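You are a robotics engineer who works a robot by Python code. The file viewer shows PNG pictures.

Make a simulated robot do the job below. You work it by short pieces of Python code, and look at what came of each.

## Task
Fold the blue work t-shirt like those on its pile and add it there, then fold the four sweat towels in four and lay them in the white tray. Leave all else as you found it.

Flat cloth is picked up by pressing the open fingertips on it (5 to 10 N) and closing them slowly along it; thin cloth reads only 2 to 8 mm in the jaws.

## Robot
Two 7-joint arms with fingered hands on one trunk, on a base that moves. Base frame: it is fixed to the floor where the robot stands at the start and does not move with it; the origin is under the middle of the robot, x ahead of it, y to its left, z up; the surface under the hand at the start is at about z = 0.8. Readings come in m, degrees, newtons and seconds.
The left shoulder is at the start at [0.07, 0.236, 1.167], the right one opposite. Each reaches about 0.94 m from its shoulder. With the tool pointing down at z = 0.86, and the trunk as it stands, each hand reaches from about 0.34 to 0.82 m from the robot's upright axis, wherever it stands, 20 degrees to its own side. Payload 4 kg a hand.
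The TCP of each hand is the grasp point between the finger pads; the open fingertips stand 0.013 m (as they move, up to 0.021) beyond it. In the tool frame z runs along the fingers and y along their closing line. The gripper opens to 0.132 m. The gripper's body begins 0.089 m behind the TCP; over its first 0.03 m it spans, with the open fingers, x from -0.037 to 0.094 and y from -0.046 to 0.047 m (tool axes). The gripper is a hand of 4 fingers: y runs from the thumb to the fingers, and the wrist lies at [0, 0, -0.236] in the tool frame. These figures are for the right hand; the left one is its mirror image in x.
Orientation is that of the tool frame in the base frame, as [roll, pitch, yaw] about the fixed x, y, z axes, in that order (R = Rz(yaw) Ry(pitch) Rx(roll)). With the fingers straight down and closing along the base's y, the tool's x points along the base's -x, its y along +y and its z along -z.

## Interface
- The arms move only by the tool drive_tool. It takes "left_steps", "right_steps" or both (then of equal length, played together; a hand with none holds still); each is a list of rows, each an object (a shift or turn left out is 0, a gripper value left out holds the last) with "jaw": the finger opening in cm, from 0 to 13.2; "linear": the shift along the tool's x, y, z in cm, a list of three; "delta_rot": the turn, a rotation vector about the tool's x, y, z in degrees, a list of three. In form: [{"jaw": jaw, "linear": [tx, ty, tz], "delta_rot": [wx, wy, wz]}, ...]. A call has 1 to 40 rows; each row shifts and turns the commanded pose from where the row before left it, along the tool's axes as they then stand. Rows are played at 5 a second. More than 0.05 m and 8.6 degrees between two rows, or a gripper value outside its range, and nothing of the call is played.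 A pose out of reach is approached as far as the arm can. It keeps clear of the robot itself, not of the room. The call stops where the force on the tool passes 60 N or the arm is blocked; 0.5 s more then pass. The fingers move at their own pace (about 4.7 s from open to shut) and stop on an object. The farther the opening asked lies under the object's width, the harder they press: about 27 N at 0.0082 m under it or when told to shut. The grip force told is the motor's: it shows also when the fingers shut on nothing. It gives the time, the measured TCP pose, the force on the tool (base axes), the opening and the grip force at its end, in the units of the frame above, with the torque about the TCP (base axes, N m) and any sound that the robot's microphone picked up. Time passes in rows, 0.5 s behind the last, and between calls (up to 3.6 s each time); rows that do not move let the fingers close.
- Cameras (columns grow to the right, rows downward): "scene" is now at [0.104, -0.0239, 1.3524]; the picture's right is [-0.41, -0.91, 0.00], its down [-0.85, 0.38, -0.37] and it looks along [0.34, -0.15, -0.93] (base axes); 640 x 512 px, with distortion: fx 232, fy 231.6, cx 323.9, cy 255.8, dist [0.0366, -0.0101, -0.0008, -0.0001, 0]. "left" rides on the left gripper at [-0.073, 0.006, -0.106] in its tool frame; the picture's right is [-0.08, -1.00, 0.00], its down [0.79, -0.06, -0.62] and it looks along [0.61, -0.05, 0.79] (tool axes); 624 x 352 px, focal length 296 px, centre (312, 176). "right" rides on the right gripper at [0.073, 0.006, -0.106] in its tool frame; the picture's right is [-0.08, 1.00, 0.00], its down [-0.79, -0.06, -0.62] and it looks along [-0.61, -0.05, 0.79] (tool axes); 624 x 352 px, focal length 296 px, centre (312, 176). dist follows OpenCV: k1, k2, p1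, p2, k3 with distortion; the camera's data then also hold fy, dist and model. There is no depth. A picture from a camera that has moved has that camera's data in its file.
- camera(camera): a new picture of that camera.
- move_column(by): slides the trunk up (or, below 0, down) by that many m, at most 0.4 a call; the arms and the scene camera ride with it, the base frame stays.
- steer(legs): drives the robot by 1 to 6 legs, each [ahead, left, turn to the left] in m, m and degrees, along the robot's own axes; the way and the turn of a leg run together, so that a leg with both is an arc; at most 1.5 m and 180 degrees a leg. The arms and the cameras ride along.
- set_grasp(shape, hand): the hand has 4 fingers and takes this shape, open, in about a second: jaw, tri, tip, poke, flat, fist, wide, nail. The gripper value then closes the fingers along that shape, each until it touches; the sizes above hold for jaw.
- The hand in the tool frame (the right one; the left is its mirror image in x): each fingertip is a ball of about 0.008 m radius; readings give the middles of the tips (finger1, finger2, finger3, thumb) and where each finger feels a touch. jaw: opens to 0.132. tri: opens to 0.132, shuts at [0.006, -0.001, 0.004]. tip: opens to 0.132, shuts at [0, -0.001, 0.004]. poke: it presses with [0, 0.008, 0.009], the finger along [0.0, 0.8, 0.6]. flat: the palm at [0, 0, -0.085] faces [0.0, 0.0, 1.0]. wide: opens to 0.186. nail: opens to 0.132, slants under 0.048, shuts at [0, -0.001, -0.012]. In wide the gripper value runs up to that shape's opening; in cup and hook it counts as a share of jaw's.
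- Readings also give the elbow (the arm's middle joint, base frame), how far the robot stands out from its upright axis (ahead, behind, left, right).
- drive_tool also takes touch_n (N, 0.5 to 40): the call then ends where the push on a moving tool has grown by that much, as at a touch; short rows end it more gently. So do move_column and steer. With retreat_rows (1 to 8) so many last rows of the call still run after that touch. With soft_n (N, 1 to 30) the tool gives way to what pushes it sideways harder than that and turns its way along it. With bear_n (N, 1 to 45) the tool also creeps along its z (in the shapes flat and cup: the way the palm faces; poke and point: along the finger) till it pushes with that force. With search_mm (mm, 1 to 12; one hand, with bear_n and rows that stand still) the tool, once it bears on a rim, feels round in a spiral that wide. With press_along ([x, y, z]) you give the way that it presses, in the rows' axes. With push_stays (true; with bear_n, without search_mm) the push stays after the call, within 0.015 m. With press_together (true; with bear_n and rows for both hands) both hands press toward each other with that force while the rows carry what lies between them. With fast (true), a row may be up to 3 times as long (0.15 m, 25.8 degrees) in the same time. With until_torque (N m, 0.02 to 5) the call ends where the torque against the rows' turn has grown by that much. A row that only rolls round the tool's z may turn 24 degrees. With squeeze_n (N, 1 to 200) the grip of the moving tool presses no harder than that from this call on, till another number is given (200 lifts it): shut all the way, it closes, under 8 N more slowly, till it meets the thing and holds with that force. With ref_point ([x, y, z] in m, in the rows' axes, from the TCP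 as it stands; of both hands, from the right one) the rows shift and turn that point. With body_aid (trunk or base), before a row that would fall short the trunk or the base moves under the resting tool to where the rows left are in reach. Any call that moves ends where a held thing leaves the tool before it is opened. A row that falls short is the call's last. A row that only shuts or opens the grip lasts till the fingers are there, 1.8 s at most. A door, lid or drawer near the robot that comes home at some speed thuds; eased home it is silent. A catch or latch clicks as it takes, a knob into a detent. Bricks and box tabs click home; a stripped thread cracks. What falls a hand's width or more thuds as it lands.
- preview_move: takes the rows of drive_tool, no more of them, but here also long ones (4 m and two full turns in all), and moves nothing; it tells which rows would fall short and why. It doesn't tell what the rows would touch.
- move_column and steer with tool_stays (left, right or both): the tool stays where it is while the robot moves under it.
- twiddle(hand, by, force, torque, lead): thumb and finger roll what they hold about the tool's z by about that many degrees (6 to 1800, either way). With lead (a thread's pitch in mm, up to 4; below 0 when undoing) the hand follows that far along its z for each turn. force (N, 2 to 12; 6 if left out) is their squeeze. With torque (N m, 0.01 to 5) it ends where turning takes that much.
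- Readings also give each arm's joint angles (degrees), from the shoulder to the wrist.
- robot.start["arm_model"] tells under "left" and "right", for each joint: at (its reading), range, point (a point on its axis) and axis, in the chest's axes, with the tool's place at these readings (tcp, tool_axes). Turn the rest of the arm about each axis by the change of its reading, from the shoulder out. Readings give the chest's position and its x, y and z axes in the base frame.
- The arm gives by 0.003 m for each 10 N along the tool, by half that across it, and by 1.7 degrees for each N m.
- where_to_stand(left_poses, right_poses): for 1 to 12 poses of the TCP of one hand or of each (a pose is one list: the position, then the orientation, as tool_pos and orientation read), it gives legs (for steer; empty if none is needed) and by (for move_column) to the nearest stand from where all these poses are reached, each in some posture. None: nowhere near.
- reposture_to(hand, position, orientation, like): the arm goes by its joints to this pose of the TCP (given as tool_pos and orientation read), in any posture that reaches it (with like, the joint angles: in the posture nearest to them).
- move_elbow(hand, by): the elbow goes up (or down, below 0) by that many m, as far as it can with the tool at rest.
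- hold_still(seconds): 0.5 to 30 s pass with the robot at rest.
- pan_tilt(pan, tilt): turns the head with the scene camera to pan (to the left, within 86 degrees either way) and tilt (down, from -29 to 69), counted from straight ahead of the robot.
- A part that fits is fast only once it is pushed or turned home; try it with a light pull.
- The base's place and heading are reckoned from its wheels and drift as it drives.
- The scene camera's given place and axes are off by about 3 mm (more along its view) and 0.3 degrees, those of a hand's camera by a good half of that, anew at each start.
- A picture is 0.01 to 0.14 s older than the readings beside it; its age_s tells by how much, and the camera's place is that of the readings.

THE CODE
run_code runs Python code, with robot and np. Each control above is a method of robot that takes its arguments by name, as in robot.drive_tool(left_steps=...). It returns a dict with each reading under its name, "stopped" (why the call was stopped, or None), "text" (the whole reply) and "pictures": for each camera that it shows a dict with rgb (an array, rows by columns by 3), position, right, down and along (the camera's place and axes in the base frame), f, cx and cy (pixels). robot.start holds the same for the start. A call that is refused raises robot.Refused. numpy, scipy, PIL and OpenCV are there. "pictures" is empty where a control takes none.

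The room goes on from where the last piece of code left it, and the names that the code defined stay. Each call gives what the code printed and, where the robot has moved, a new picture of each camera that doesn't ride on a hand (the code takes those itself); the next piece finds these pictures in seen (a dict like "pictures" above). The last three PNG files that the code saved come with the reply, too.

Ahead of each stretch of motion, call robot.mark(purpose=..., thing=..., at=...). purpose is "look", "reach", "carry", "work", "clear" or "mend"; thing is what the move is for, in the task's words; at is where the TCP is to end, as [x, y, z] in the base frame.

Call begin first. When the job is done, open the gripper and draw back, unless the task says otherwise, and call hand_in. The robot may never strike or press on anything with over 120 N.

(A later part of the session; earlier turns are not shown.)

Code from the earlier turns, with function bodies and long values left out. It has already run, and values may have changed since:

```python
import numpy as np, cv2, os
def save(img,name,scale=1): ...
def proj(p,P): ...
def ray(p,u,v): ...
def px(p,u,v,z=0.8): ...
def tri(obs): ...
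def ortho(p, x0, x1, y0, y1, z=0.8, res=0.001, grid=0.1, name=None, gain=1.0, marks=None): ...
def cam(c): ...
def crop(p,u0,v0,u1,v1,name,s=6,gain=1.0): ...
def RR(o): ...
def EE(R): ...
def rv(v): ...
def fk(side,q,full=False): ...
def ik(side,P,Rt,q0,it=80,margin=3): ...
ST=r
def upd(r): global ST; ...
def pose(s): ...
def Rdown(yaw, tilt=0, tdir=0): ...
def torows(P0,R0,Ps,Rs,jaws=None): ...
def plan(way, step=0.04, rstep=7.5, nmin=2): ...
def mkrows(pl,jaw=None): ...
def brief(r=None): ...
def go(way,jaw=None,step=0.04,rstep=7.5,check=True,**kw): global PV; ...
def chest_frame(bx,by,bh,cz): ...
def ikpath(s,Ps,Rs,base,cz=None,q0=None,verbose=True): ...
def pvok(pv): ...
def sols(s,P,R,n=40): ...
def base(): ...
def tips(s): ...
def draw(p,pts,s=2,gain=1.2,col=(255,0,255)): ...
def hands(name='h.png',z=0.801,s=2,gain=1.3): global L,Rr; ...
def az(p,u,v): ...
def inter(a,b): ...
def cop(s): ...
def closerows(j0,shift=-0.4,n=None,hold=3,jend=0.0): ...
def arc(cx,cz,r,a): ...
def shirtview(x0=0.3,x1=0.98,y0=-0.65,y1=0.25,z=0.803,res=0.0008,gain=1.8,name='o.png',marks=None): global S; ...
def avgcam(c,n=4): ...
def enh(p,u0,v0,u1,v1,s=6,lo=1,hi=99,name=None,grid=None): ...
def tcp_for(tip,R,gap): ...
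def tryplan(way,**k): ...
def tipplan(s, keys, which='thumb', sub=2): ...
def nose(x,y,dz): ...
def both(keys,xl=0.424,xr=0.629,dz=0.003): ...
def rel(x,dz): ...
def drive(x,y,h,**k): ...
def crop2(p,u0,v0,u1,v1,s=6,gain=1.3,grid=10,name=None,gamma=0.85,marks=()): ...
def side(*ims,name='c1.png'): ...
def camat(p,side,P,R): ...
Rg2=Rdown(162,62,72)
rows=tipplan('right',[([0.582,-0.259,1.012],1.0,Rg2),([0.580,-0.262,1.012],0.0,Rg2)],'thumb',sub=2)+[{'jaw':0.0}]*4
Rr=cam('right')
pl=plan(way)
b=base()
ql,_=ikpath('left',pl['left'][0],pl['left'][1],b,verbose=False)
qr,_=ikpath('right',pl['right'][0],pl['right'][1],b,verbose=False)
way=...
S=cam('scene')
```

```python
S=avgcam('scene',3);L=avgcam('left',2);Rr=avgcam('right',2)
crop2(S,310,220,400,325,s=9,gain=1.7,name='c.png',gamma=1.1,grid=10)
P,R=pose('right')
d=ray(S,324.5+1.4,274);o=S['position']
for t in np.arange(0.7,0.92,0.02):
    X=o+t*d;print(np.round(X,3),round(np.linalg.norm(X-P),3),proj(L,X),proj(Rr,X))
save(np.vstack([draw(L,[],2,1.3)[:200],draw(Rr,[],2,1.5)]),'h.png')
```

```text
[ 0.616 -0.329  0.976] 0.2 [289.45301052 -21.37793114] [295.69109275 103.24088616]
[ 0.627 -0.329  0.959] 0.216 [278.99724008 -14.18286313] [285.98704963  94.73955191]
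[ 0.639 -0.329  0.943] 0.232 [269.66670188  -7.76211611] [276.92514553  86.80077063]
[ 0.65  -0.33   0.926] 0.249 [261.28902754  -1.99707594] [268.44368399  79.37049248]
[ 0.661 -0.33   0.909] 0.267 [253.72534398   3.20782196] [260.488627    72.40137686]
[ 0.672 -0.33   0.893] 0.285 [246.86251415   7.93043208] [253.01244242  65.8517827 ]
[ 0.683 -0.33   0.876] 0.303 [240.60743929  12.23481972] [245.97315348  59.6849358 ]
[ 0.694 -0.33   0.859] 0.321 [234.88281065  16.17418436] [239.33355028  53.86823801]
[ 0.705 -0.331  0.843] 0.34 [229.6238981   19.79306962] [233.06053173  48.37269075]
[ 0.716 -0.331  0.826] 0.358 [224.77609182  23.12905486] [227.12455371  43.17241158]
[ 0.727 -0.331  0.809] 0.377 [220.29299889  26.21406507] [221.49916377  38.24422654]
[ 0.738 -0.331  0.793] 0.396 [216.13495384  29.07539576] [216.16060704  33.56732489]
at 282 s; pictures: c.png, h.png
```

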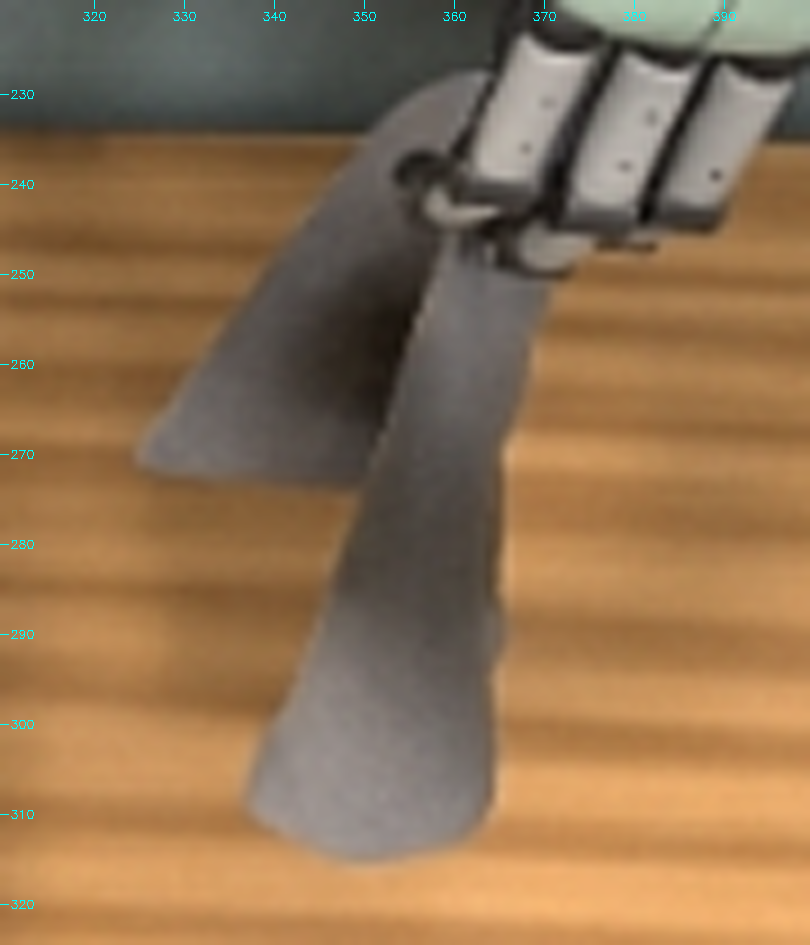

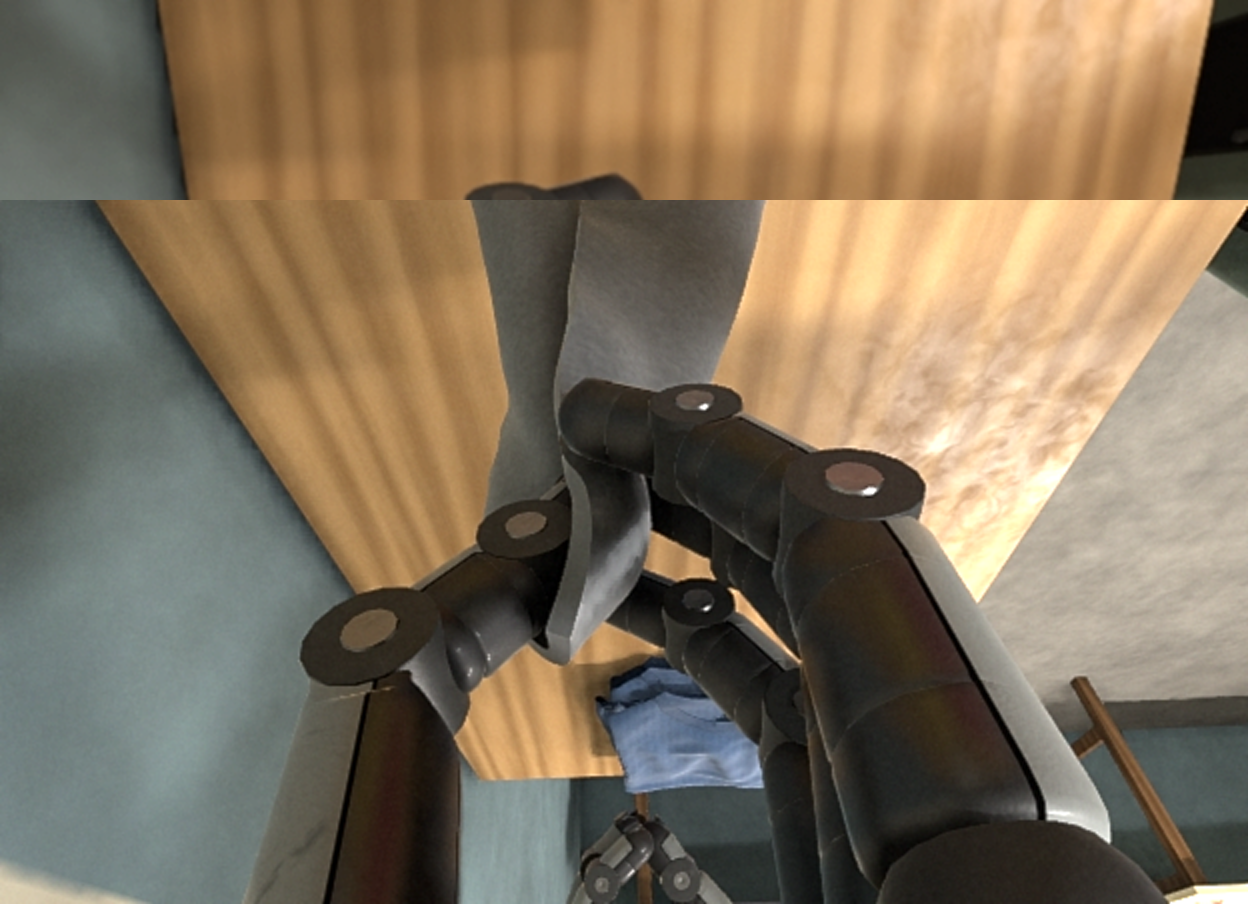

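```python
way={'left':[([0.615,-0.255,1.025],Rdown(358,60,268))],'right':[([0.565,-0.424,1.22],Rdown(180,12,90))]}
robot.mark(purpose='mend',thing='grey sweat towel corner (regrip)',at=[0.615,-0.35,0.995])
go(way,jaw={'left':5.0},step=0.016,rstep=4)
brief()
S=cam('scene');L=cam('left')
crop2(S,270,200,400,330,s=7,gain=1.6,name='c.png',gamma=1.1,grid=10)
save(draw(L,[],2,1.4),'l.png')
```

```text
t 285.2 stopped: None base [0.106, -0.3232, -0.1] chest z 1.3551
  left [0.615, -0.255, 1.0255] [180.0, 60.1, 88.2] F [-0.1, 0.6, 0.2] gap 0.0494 grip 0.0 q [74.9, 54.1, -97.5, 100.5, -28.2, 30.7, 141.1]
  right [0.5652, -0.4236, 1.2198] [-179.6, 12.2, -90.2] F [-0.2, 0.1, -0.3] gap 0.0 grip 10.0 q [128.1, 37.0, -106.9, 115.8, -69.1, 31.6, -6.6]
  * left joints allow a turn about the tool's z of [330.0, -30.0]
  * right joints allow a turn about the tool's z of [180.0, -170.0]
  * stops so far 1
at 285 s; pictures: scene, c.png, l.png
```

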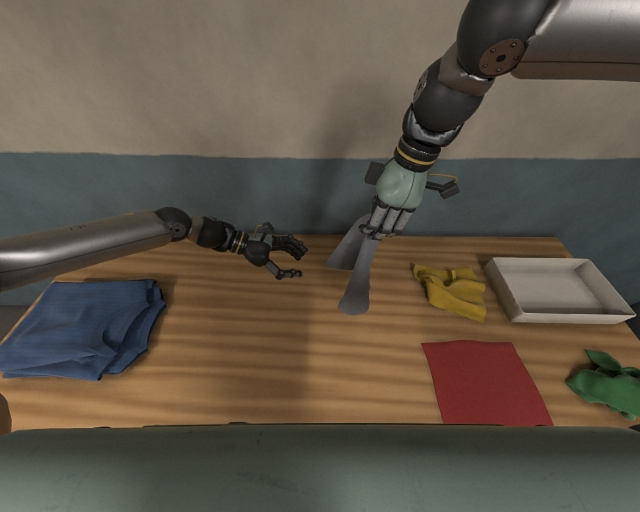

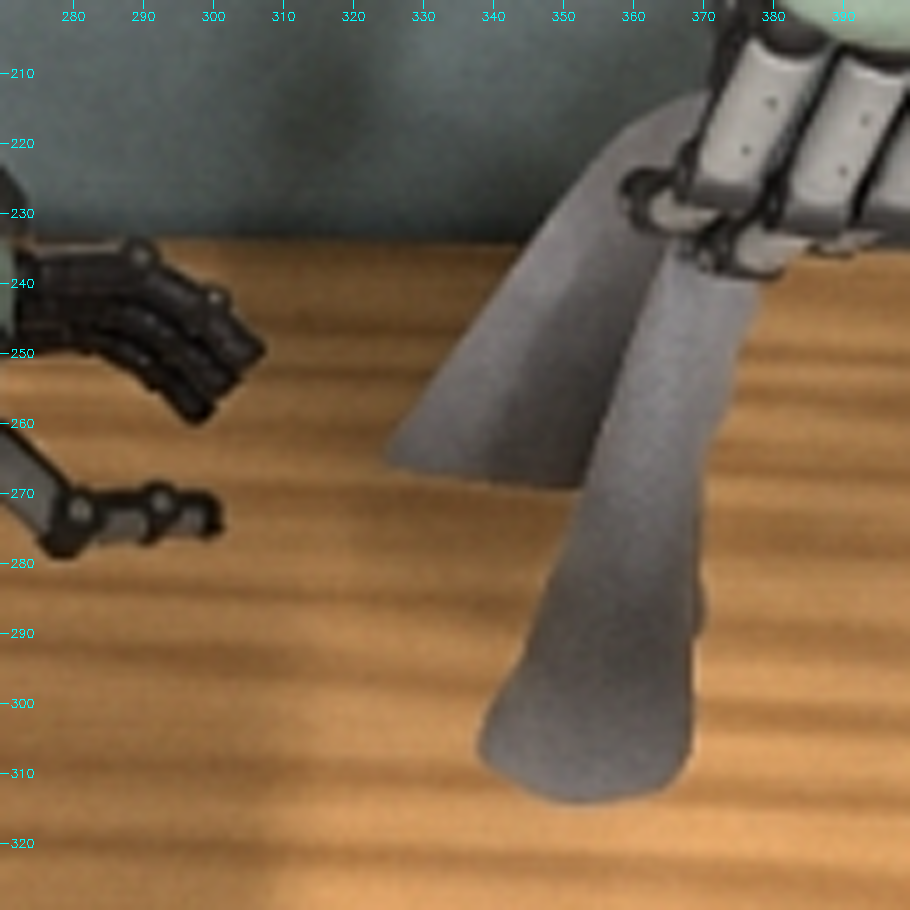

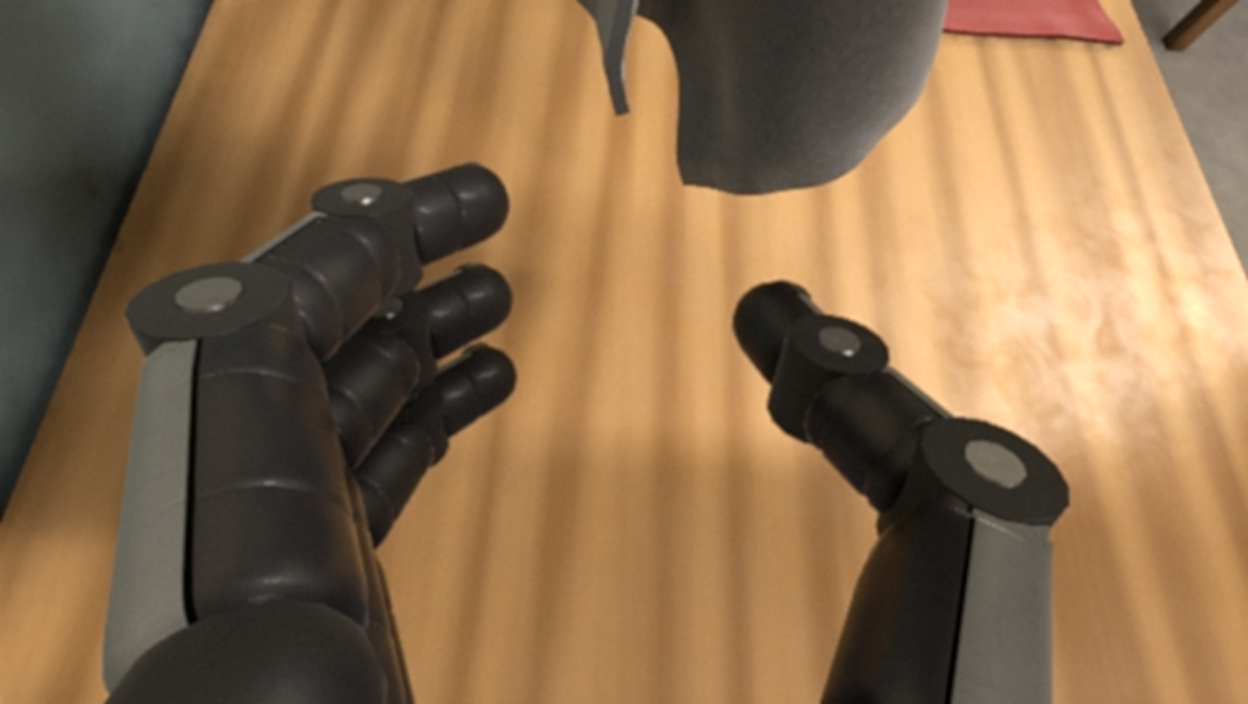

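```python
print(tri([(S,324.3+1.0,265.5),(L,311,57)]))
print(proj(S,tips('left')),tips('left'))
print(tri([(S,340,267.5),(L,301,20)]))
print(tri([(S,334,251),(L,309,0)]))
ims=[]
for i in range(3):
    L=cam('left');ims.append(crop2(L,270,0,370,110,s=5,gain=1.6))
save(np.hstack(ims),'l.png')
```

```text
(array([ 0.61740898, -0.32549013,  1.0138773 ]), [array([-0.5,  0.8]), array([-3.3, -4.2])])
[[306.12626452 251.85906308]
 [302.46450245 256.21241391]
 [299.08813378 260.10884192]
 [299.93851437 275.27943083]] [[ 0.64807666 -0.27218089  1.04252356]
 [ 0.64795147 -0.26024639  1.02238773]
 [ 0.64811319 -0.2487329   1.00316863]
 [ 0.58061931 -0.2570289   1.02348222]]
(array([ 0.62252237, -0.36981455,  0.99835655]), [array([-0.2,  0.4]), array([-1.4, -1.8])])
(array([ 0.62912745, -0.34383215,  1.04664435]), [array([-2.7,  5.1]), array([-21.7, -30.9])])
at 287 s; pictures: l.png
```

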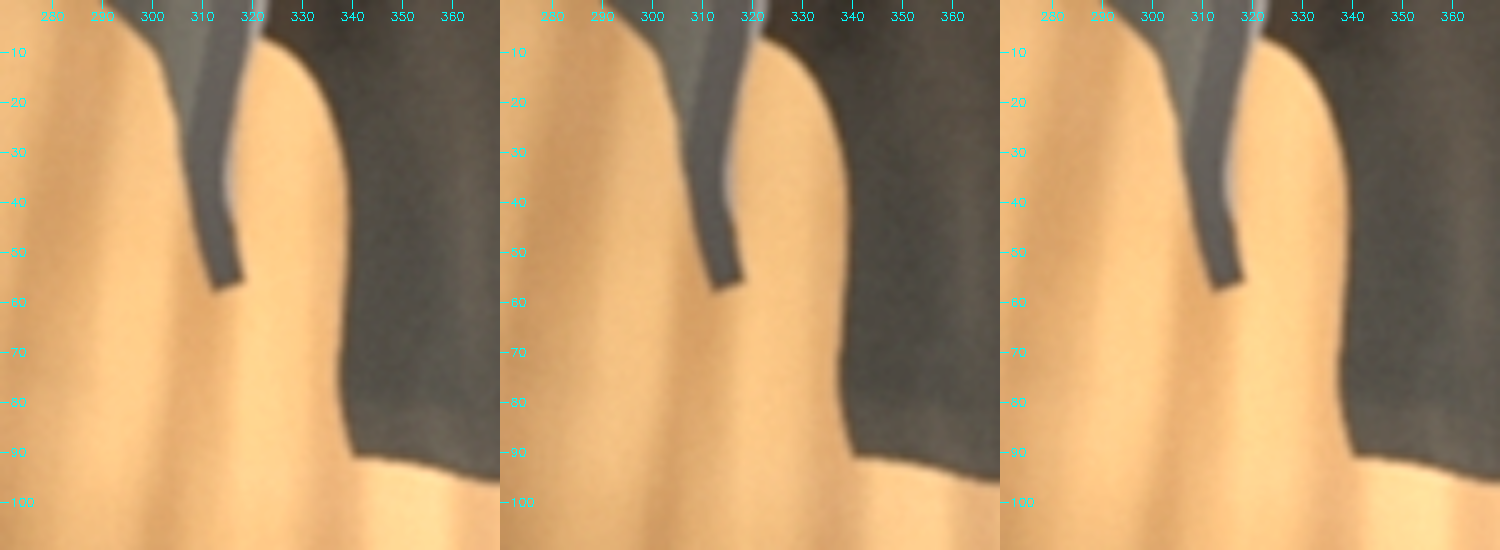

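```python
print(tri([(S,325.3,267.5),(L,315,57)]))
go({'left':[([0.617,-0.355,1.024],None)]},jaw=3.0,step=0.022)
La=cam('left');S=cam('scene')
crop2(S,290,215,400,320,s=8,gain=1.6,name='c.png',gamma=1.1,grid=10)
save(draw(La,[],2,1.5),'l.png')
```

```text
(array([ 0.61396851, -0.32639197,  1.01118795]), [array([-0.2,  0.3]), array([-1.3, -1.7])])
at 288 s; pictures: scene, c.png, l.png
```

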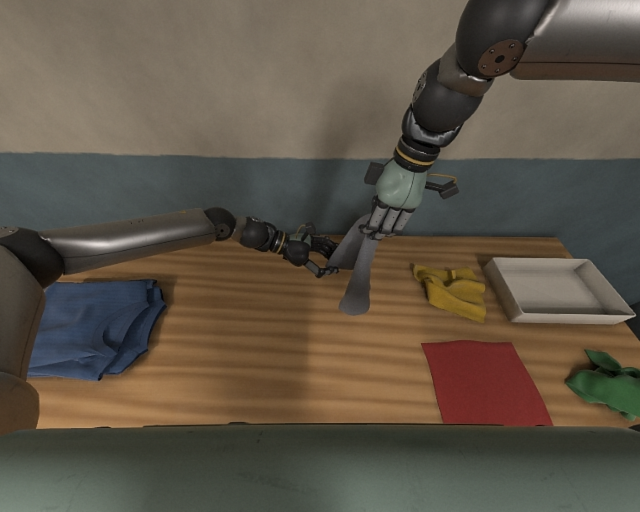

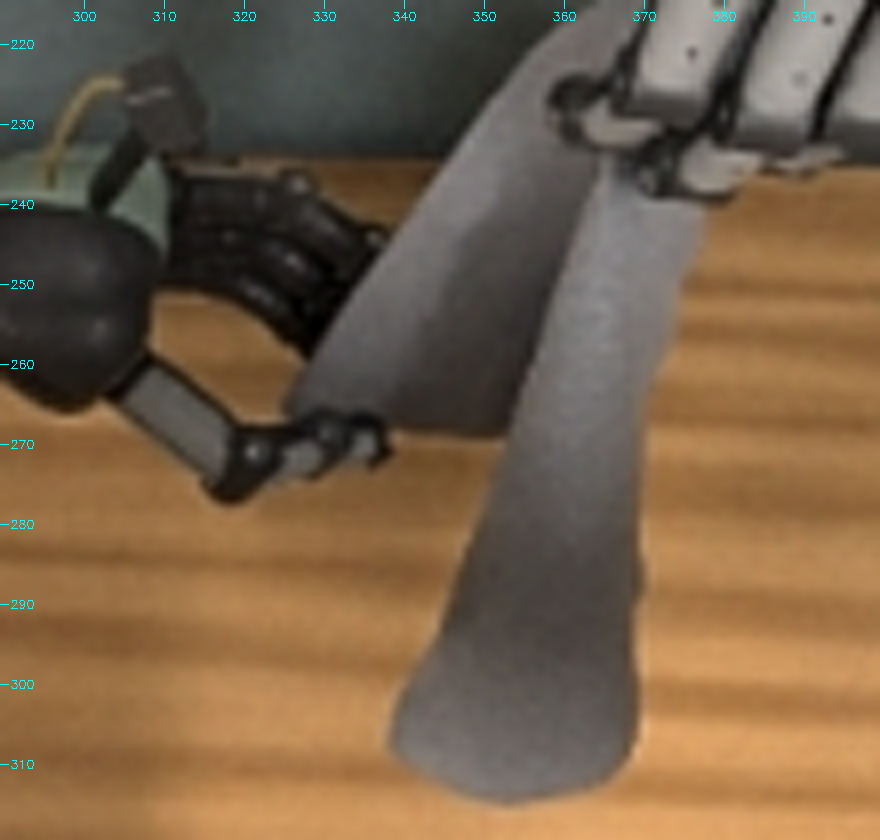

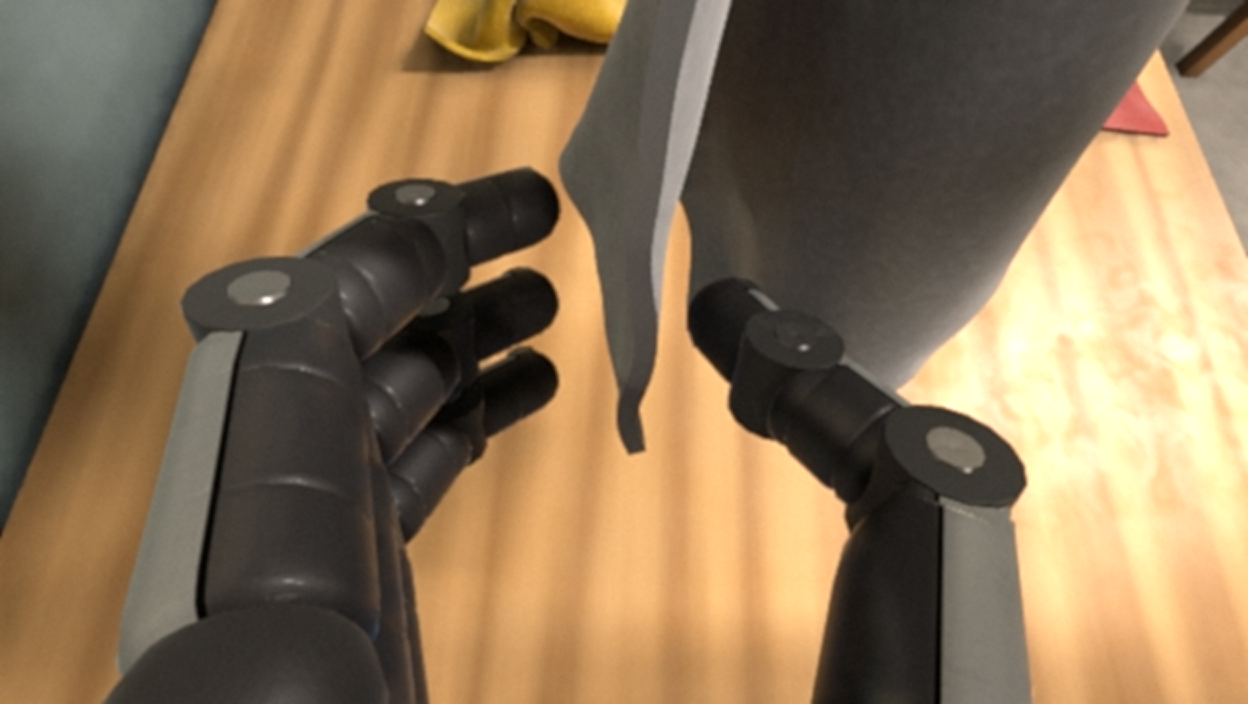

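```python
upd(robot.drive_tool(left_steps=closerows(3.0,0,n=6,hold=4),squeeze_n=10))
print(ST['left_finger_gap'],ST['left_gripper_force'],ST['left_fingertips'])
La=cam('left')
way={'left':[([0.605,-0.27,1.065],Rdown(358,40,268)),([0.58,-0.215,1.14],Rdown(358,15,268))],'right':[([0.575,-0.435,1.185],Rdown(180,12,90)),([0.58,-0.438,1.14],Rdown(180,12,90))]}
robot.mark(purpose='work',thing='grey sweat towel (spread)',at=[0.58,-0.215,1.14])
go(way,step=0.025,rstep=5)
brief()
S=cam('scene');hands(z=None)
crop2(S,230,170,420,340,s=5,gain=1.5,name='c.png',gamma=1.1,grid=20);
```

```text
0.0068 9.9 [[-0.0225, 0.007, 0.0031], [0.0001, 0.0111, 0.0045], [0.0229, 0.006, 0.003], [-0.0003, -0.0089, 0.0016]]
t 295.4 stopped: None base [0.106, -0.3232, -0.1] chest z 1.3567
  left [0.5799, -0.2149, 1.1404] [-179.9, 15.1, 88.2] F [0.0, -1.2, -0.4] gap 0.0064 grip 10.3 q [108.7, 41.2, -97.9, 114.7, -73.2, 18.9, 165.5]
  right [0.5804, -0.438, 1.1403] [180.0, 12.0, -89.7] F [-0.5, 1.3, -0.2] gap 0.0 grip 9.7 q [120.2, 38.0, -112.4, 115.8, -64.4, 22.3, -10.5]
  * left joints allow a turn about the tool's z of [350.0, -10.0]
  * right joints allow a turn about the tool's z of [180.0, -170.0]
  * stops so far 1
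at 296 s; pictures: scene, h.png, c.png
```

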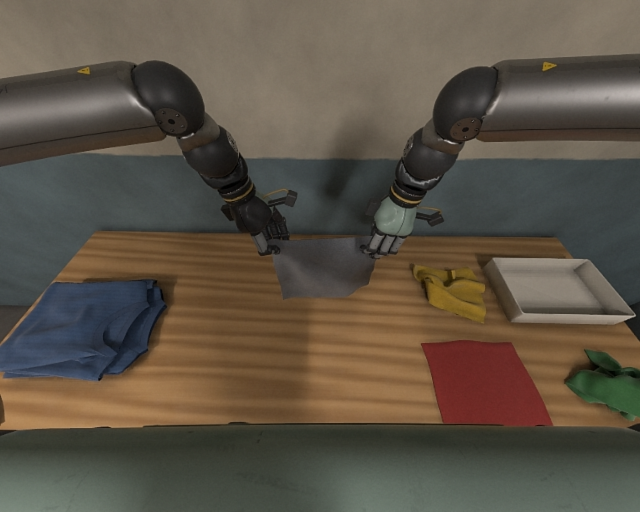

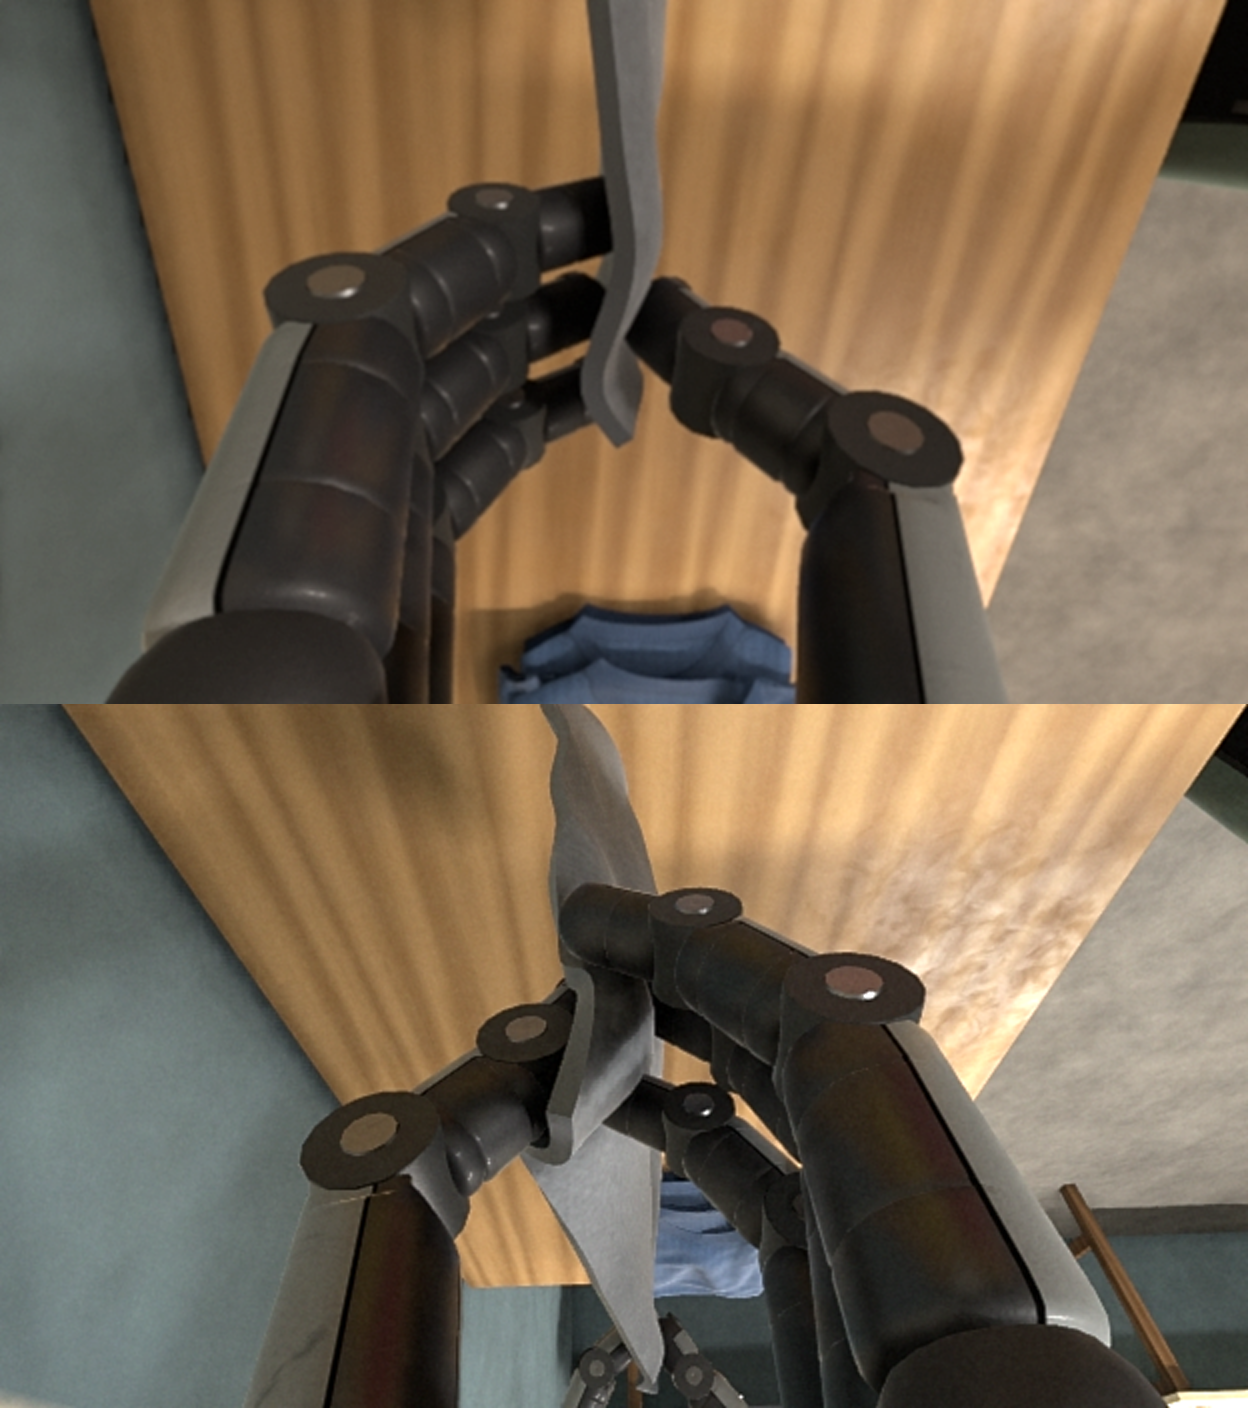

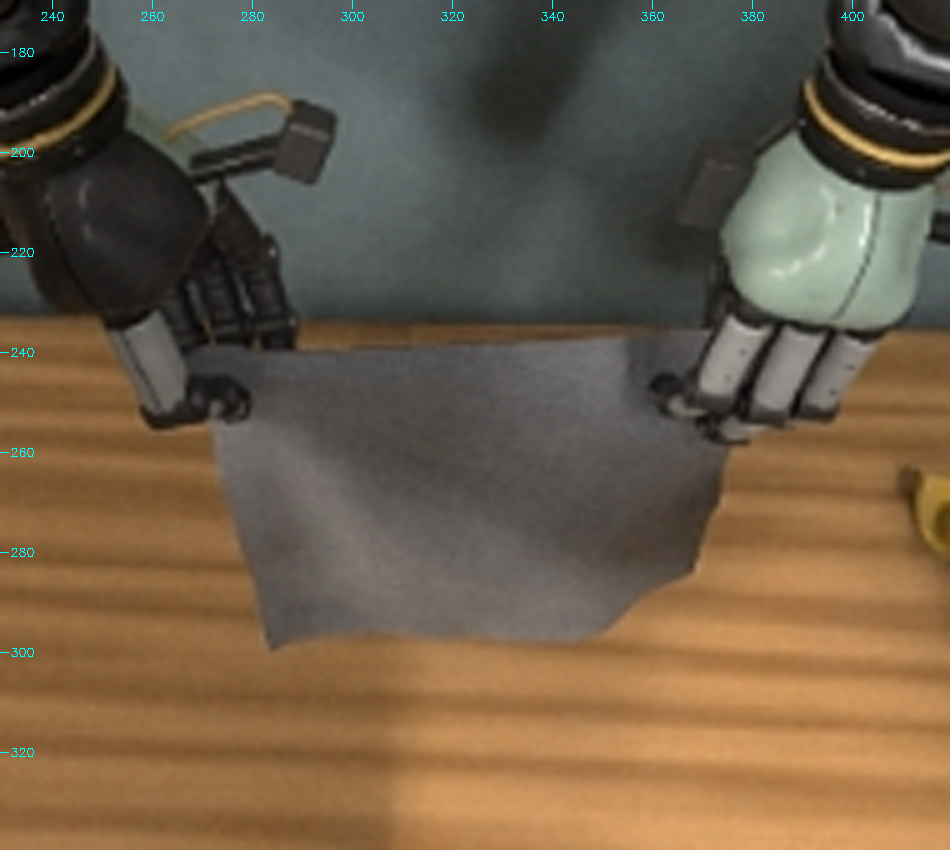

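```python
def Rt(yaw,fwd,side):
    # lean of fingers: fwd deg toward +x, side deg toward +y
    t=np.hypot(fwd,side);return Rdown(yaw,t,np.degrees(np.arctan2(side,fwd)))
yl,yr=-0.218,-0.436
def foldway(xb,sg,yl,yr,yawl=358,yawr=180,sl=-18,sr=12):
    K=[(0.0,1.075,0),(-0.04,1.04,6),(-0.11,0.98,8),(-0.15,0.935,0),(-0.125,0.895,-16),(-0.075,0.862,-30)]
    return {'left':[([xb+sg*dx,yl,z],Rt(yawl,sg*f,sl)) for dx,z,f in K],'right':[([xb+sg*dx,yr,z],Rt(yawr,sg*f,sr)) for dx,z,f in K]}
for xb,sg in ((0.59,1),(0.56,-1)):
    way=foldway(xb,sg,yl,yr)
    way['left'].append(([xb-sg*0.03,yl,0.825],Rt(358,-sg*38,-15)));way['right'].append(([xb-sg*0.03,yr,0.828],Rt(180,-sg*38,10)))
    tryplan(way)
    for s in way: ikpath(s,[w[0] for w in way[s]],[w[1] for w in way[s]],base())
```

```text
14 every row is in reach
left [ 0.59  -0.218  1.075] [ 101.   43. -101.  114.  -66.   12.  161.] 0.0001
left [ 0.55  -0.218  1.04 ] [  97.   47. -103.  126.  -62.   -3.  166.] 0.0
left [ 0.48  -0.218  0.98 ] [  89.   49. -108.  136.  -57.  -20.  168.] 0.0
left [ 0.44  -0.218  0.935] [  83.   48. -111.  133.  -54.  -18.  165.] 0.0
left [ 0.465 -0.218  0.895] [  81.   41. -112.  112.  -56.    5.  156.] 0.0
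left [ 0.515 -0.218  0.862] [  79.   27. -115.   82.  -61.   29.  143.] 0.0
left [ 0.56  -0.218  0.825] [  75.    5. -131.   45.  -67.   54.  128.] 0.0
right [ 0.59  -0.436  1.075] [ 113.   36. -116.  114.  -60.   15.  -12.] 0.0
right [ 0.55  -0.436  1.04 ] [ 110.   39. -118.  126.  -57.   -0.   -6.] 0.0
right [ 0.48  -0.436  0.98 ] [ 102.   39. -122.  136.  -54.  -18.   -1.] 0.0
right [ 0.44  -0.436  0.935] [  96.   38. -125.  133.  -51.  -16.   -4.] 0.0
right [ 0.465 -0.436  0.895] [  91.   33. -125.  113.  -50.    7.  -14.] 0.0
right [ 0.515 -0.436  0.862] [  86.   21. -128.   84.  -53.   33.  -26.] 0.0
right [ 0.56  -0.436  0.828] [  79.    3. -140.   51.  -57.   58.  -39.] 0.0001
14 every row is in reach
left [ 0.56  -0.218  1.075] [ 101.   45. -101.  120.  -66.   10.  165.] 0.0
left [ 0.6   -0.218  1.04 ] [  97.   39. -104.  105.  -66.   16.  156.] 0.0
left [ 0.67  -0.218  0.98 ] [  92.   29. -109.   81.  -63.   22.  143.] 0.0
left [ 0.71  -0.218  0.935] [  88.   28. -110.   77.  -55.   14.  140.] 0.0
left [ 0.685 -0.218  0.895] [  82.   37. -111.   96.  -40.  -12.  142.] 0.0
left [ 0.635 -0.218  0.862] [  74.   43. -117.  109.  -19.  -37.  131.] 0.0
left [ 0.59  -0.218  0.825] [  66.   41. -127.  112.    8.  -51.  113.] 0.0002
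right [ 0.56  -0.436  1.075] [ 113.   38. -115.  120.  -60.   13.   -8.] 0.0001
right [ 0.6   -0.436  1.04 ] [ 108.   32. -118.  105.  -59.   20.  -17.] 0.0
right [ 0.67  -0.436  0.98 ] [ 101.   23. -122.   82.  -56.   26.  -28.] 0.0
right [ 0.71  -0.436  0.935] [  96.   21. -124.   78.  -49.   18.  -29.] 0.0
right [ 0.685 -0.436  0.895] [  92.   29. -125.   96.  -38.  -11.  -26.] 0.0
right [ 0.635 -0.436  0.862] [  86.   33. -131.  109.  -22.  -39.  -32.] 0.0
right [ 0.59  -0.436  0.828] [  79.   30. -140.  112.   -2.  -57.  -42.] 0.0001
at 298 s; pictures: scene
```

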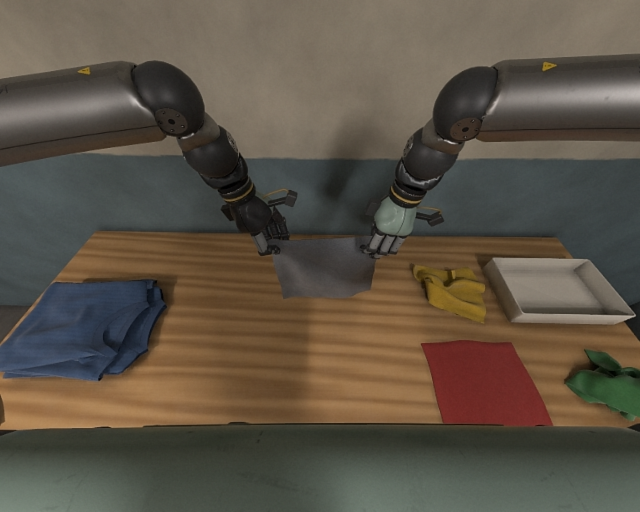

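```python
K=[(0.55,1.085,0),(0.58,1.045,-6),(0.65,0.985,-8),(0.695,0.94,0)]
way={'left':[([x,yl,z],Rt(358,f,-18)) for x,z,f in K],'right':[([x,yr,z],Rt(180,f,12)) for x,z,f in K]}
robot.mark(purpose='work',thing='grey sweat towel (first fold)',at=[0.56,-0.436,0.828])
go(way,step=0.025)
brief()
shirtview(0.42,0.8,-0.55,-0.1,res=0.0005,gain=1.5);hands(z=None)
```

```text
t 300.6 stopped: None base [0.106, -0.3232, -0.1] chest z 1.3598
  left [0.6954, -0.218, 0.94] [179.4, 17.8, 87.5] F [-0.1, 0.1, 0.1] gap 0.0064 grip 10.0 q [88.2, 28.8, -109.7, 80.2, -55.2, 12.7, 141.6]
  right [0.6948, -0.4366, 0.9397] [-179.9, 11.8, -90.3] F [0.0, 0.2, -0.1] gap 0.0 grip 10.3 q [96.5, 23.3, -123.4, 81.8, -49.5, 15.7, -28.0]
  * left joints allow a turn about the tool's z of [330.0, -40.0]
  * right joints allow a turn about the tool's z of [220.0, -150.0]
  * stops so far 1
at 301 s; pictures: scene, o.png, h.png
```

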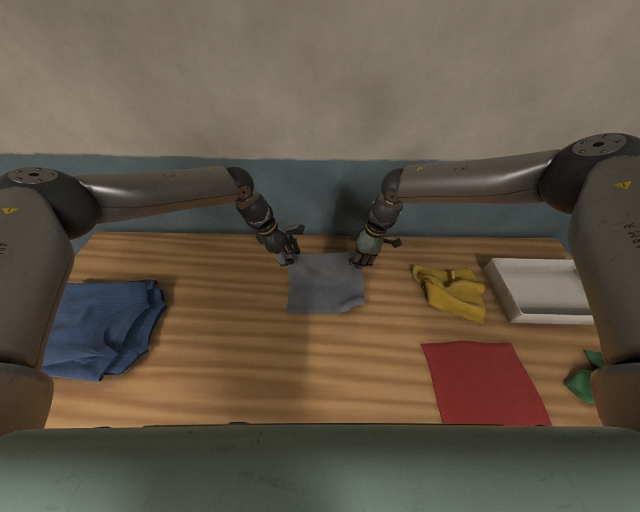

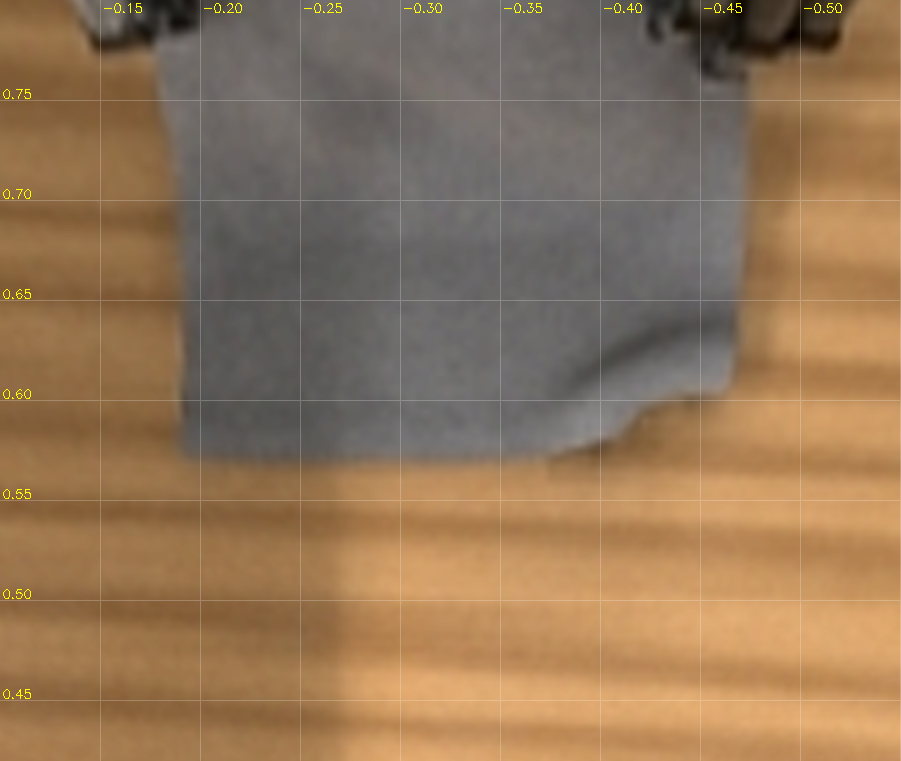

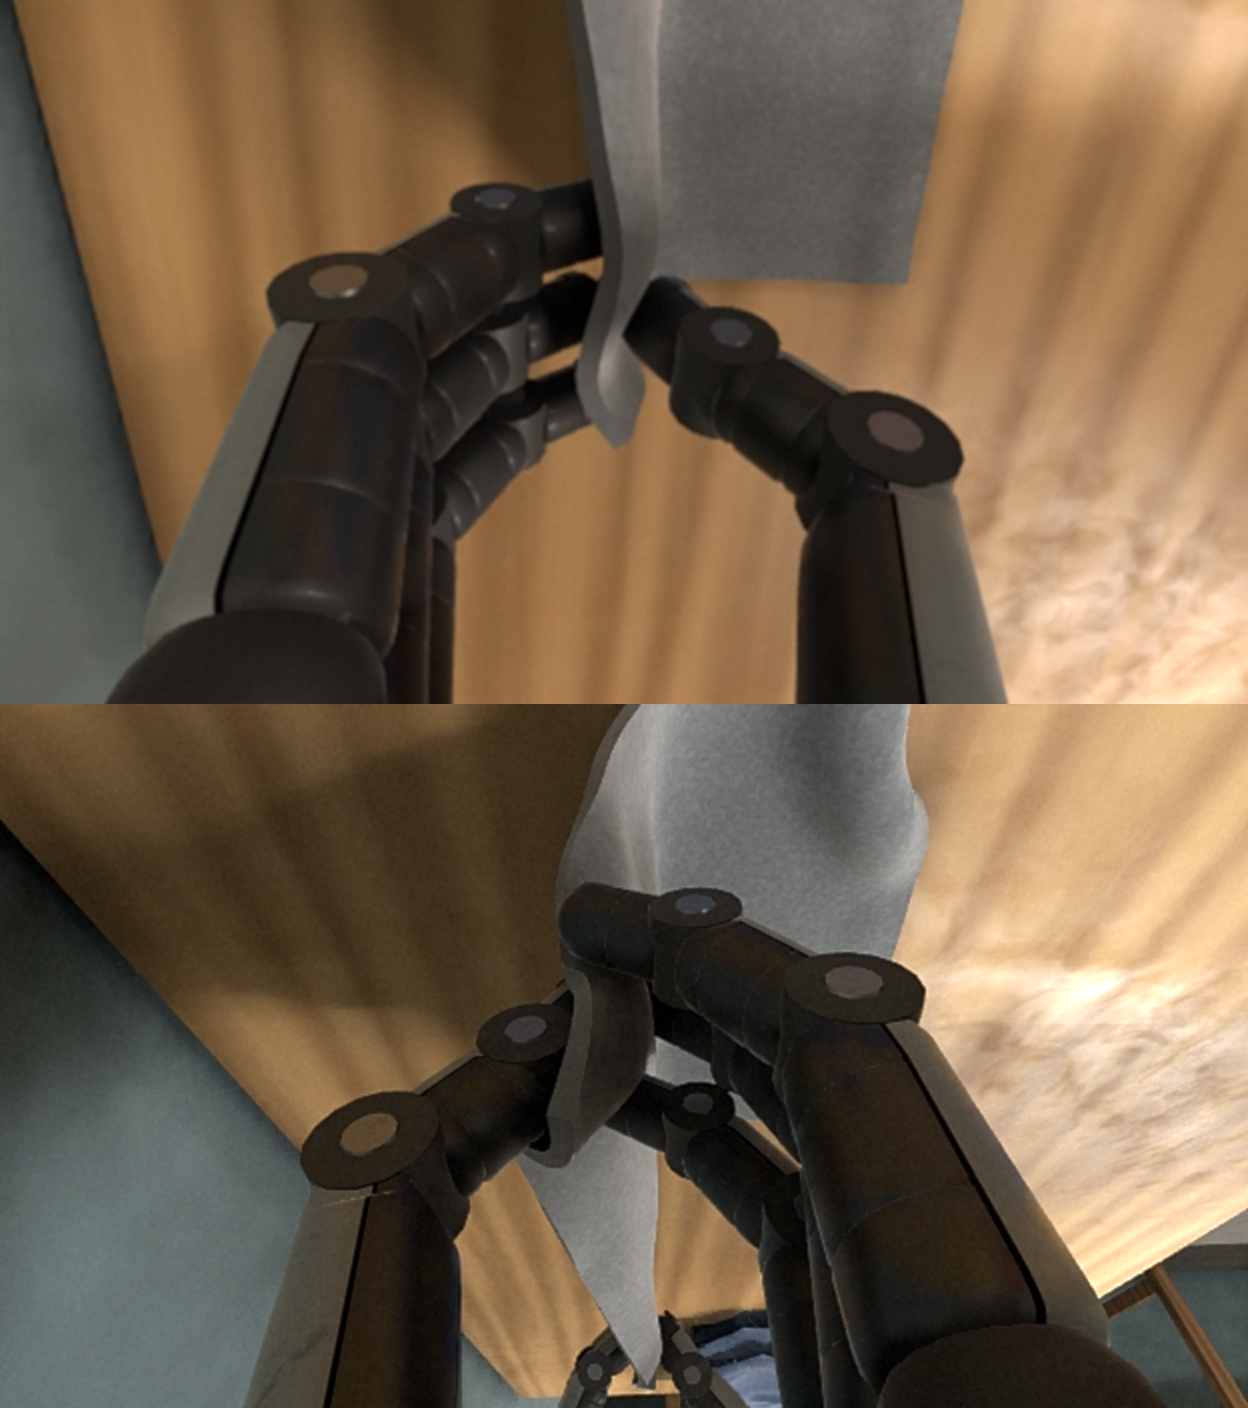

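```python
K=[(0.765,0.94,0)]
way={'left':[([x,yl,z],Rt(358,f,-18)) for x,z,f in K],'right':[([x,yr,z],Rt(180,f,12)) for x,z,f in K]}
go(way,step=0.02)
brief()
shirtview(0.5,0.88,-0.55,-0.1,res=0.0005,gain=1.5);hands(z=None)
```

```text
t 302.8 stopped: None base [0.106, -0.3232, -0.1] chest z 1.3598
  left [0.7653, -0.2176, 0.9402] [179.2, 17.9, 87.9] F [-0.3, 0.4, -0.2] gap 0.0064 grip 10.5 q [87.4, 18.2, -111.7, 57.1, -56.7, 22.8, 132.9]
  right [0.7656, -0.436, 0.9394] [-180.0, 12.3, -89.8] F [0.1, -0.1, -0.1] gap 0.0 grip 9.8 q [93.5, 13.6, -126.0, 58.9, -49.9, 28.0, -36.4]
  * left joints allow a turn about the tool's z of [330.0, -60.0]
  * right joints allow a turn about the tool's z of [240.0, -150.0]
  * stops so far 1
at 303 s; pictures: scene, o.png, h.png
```

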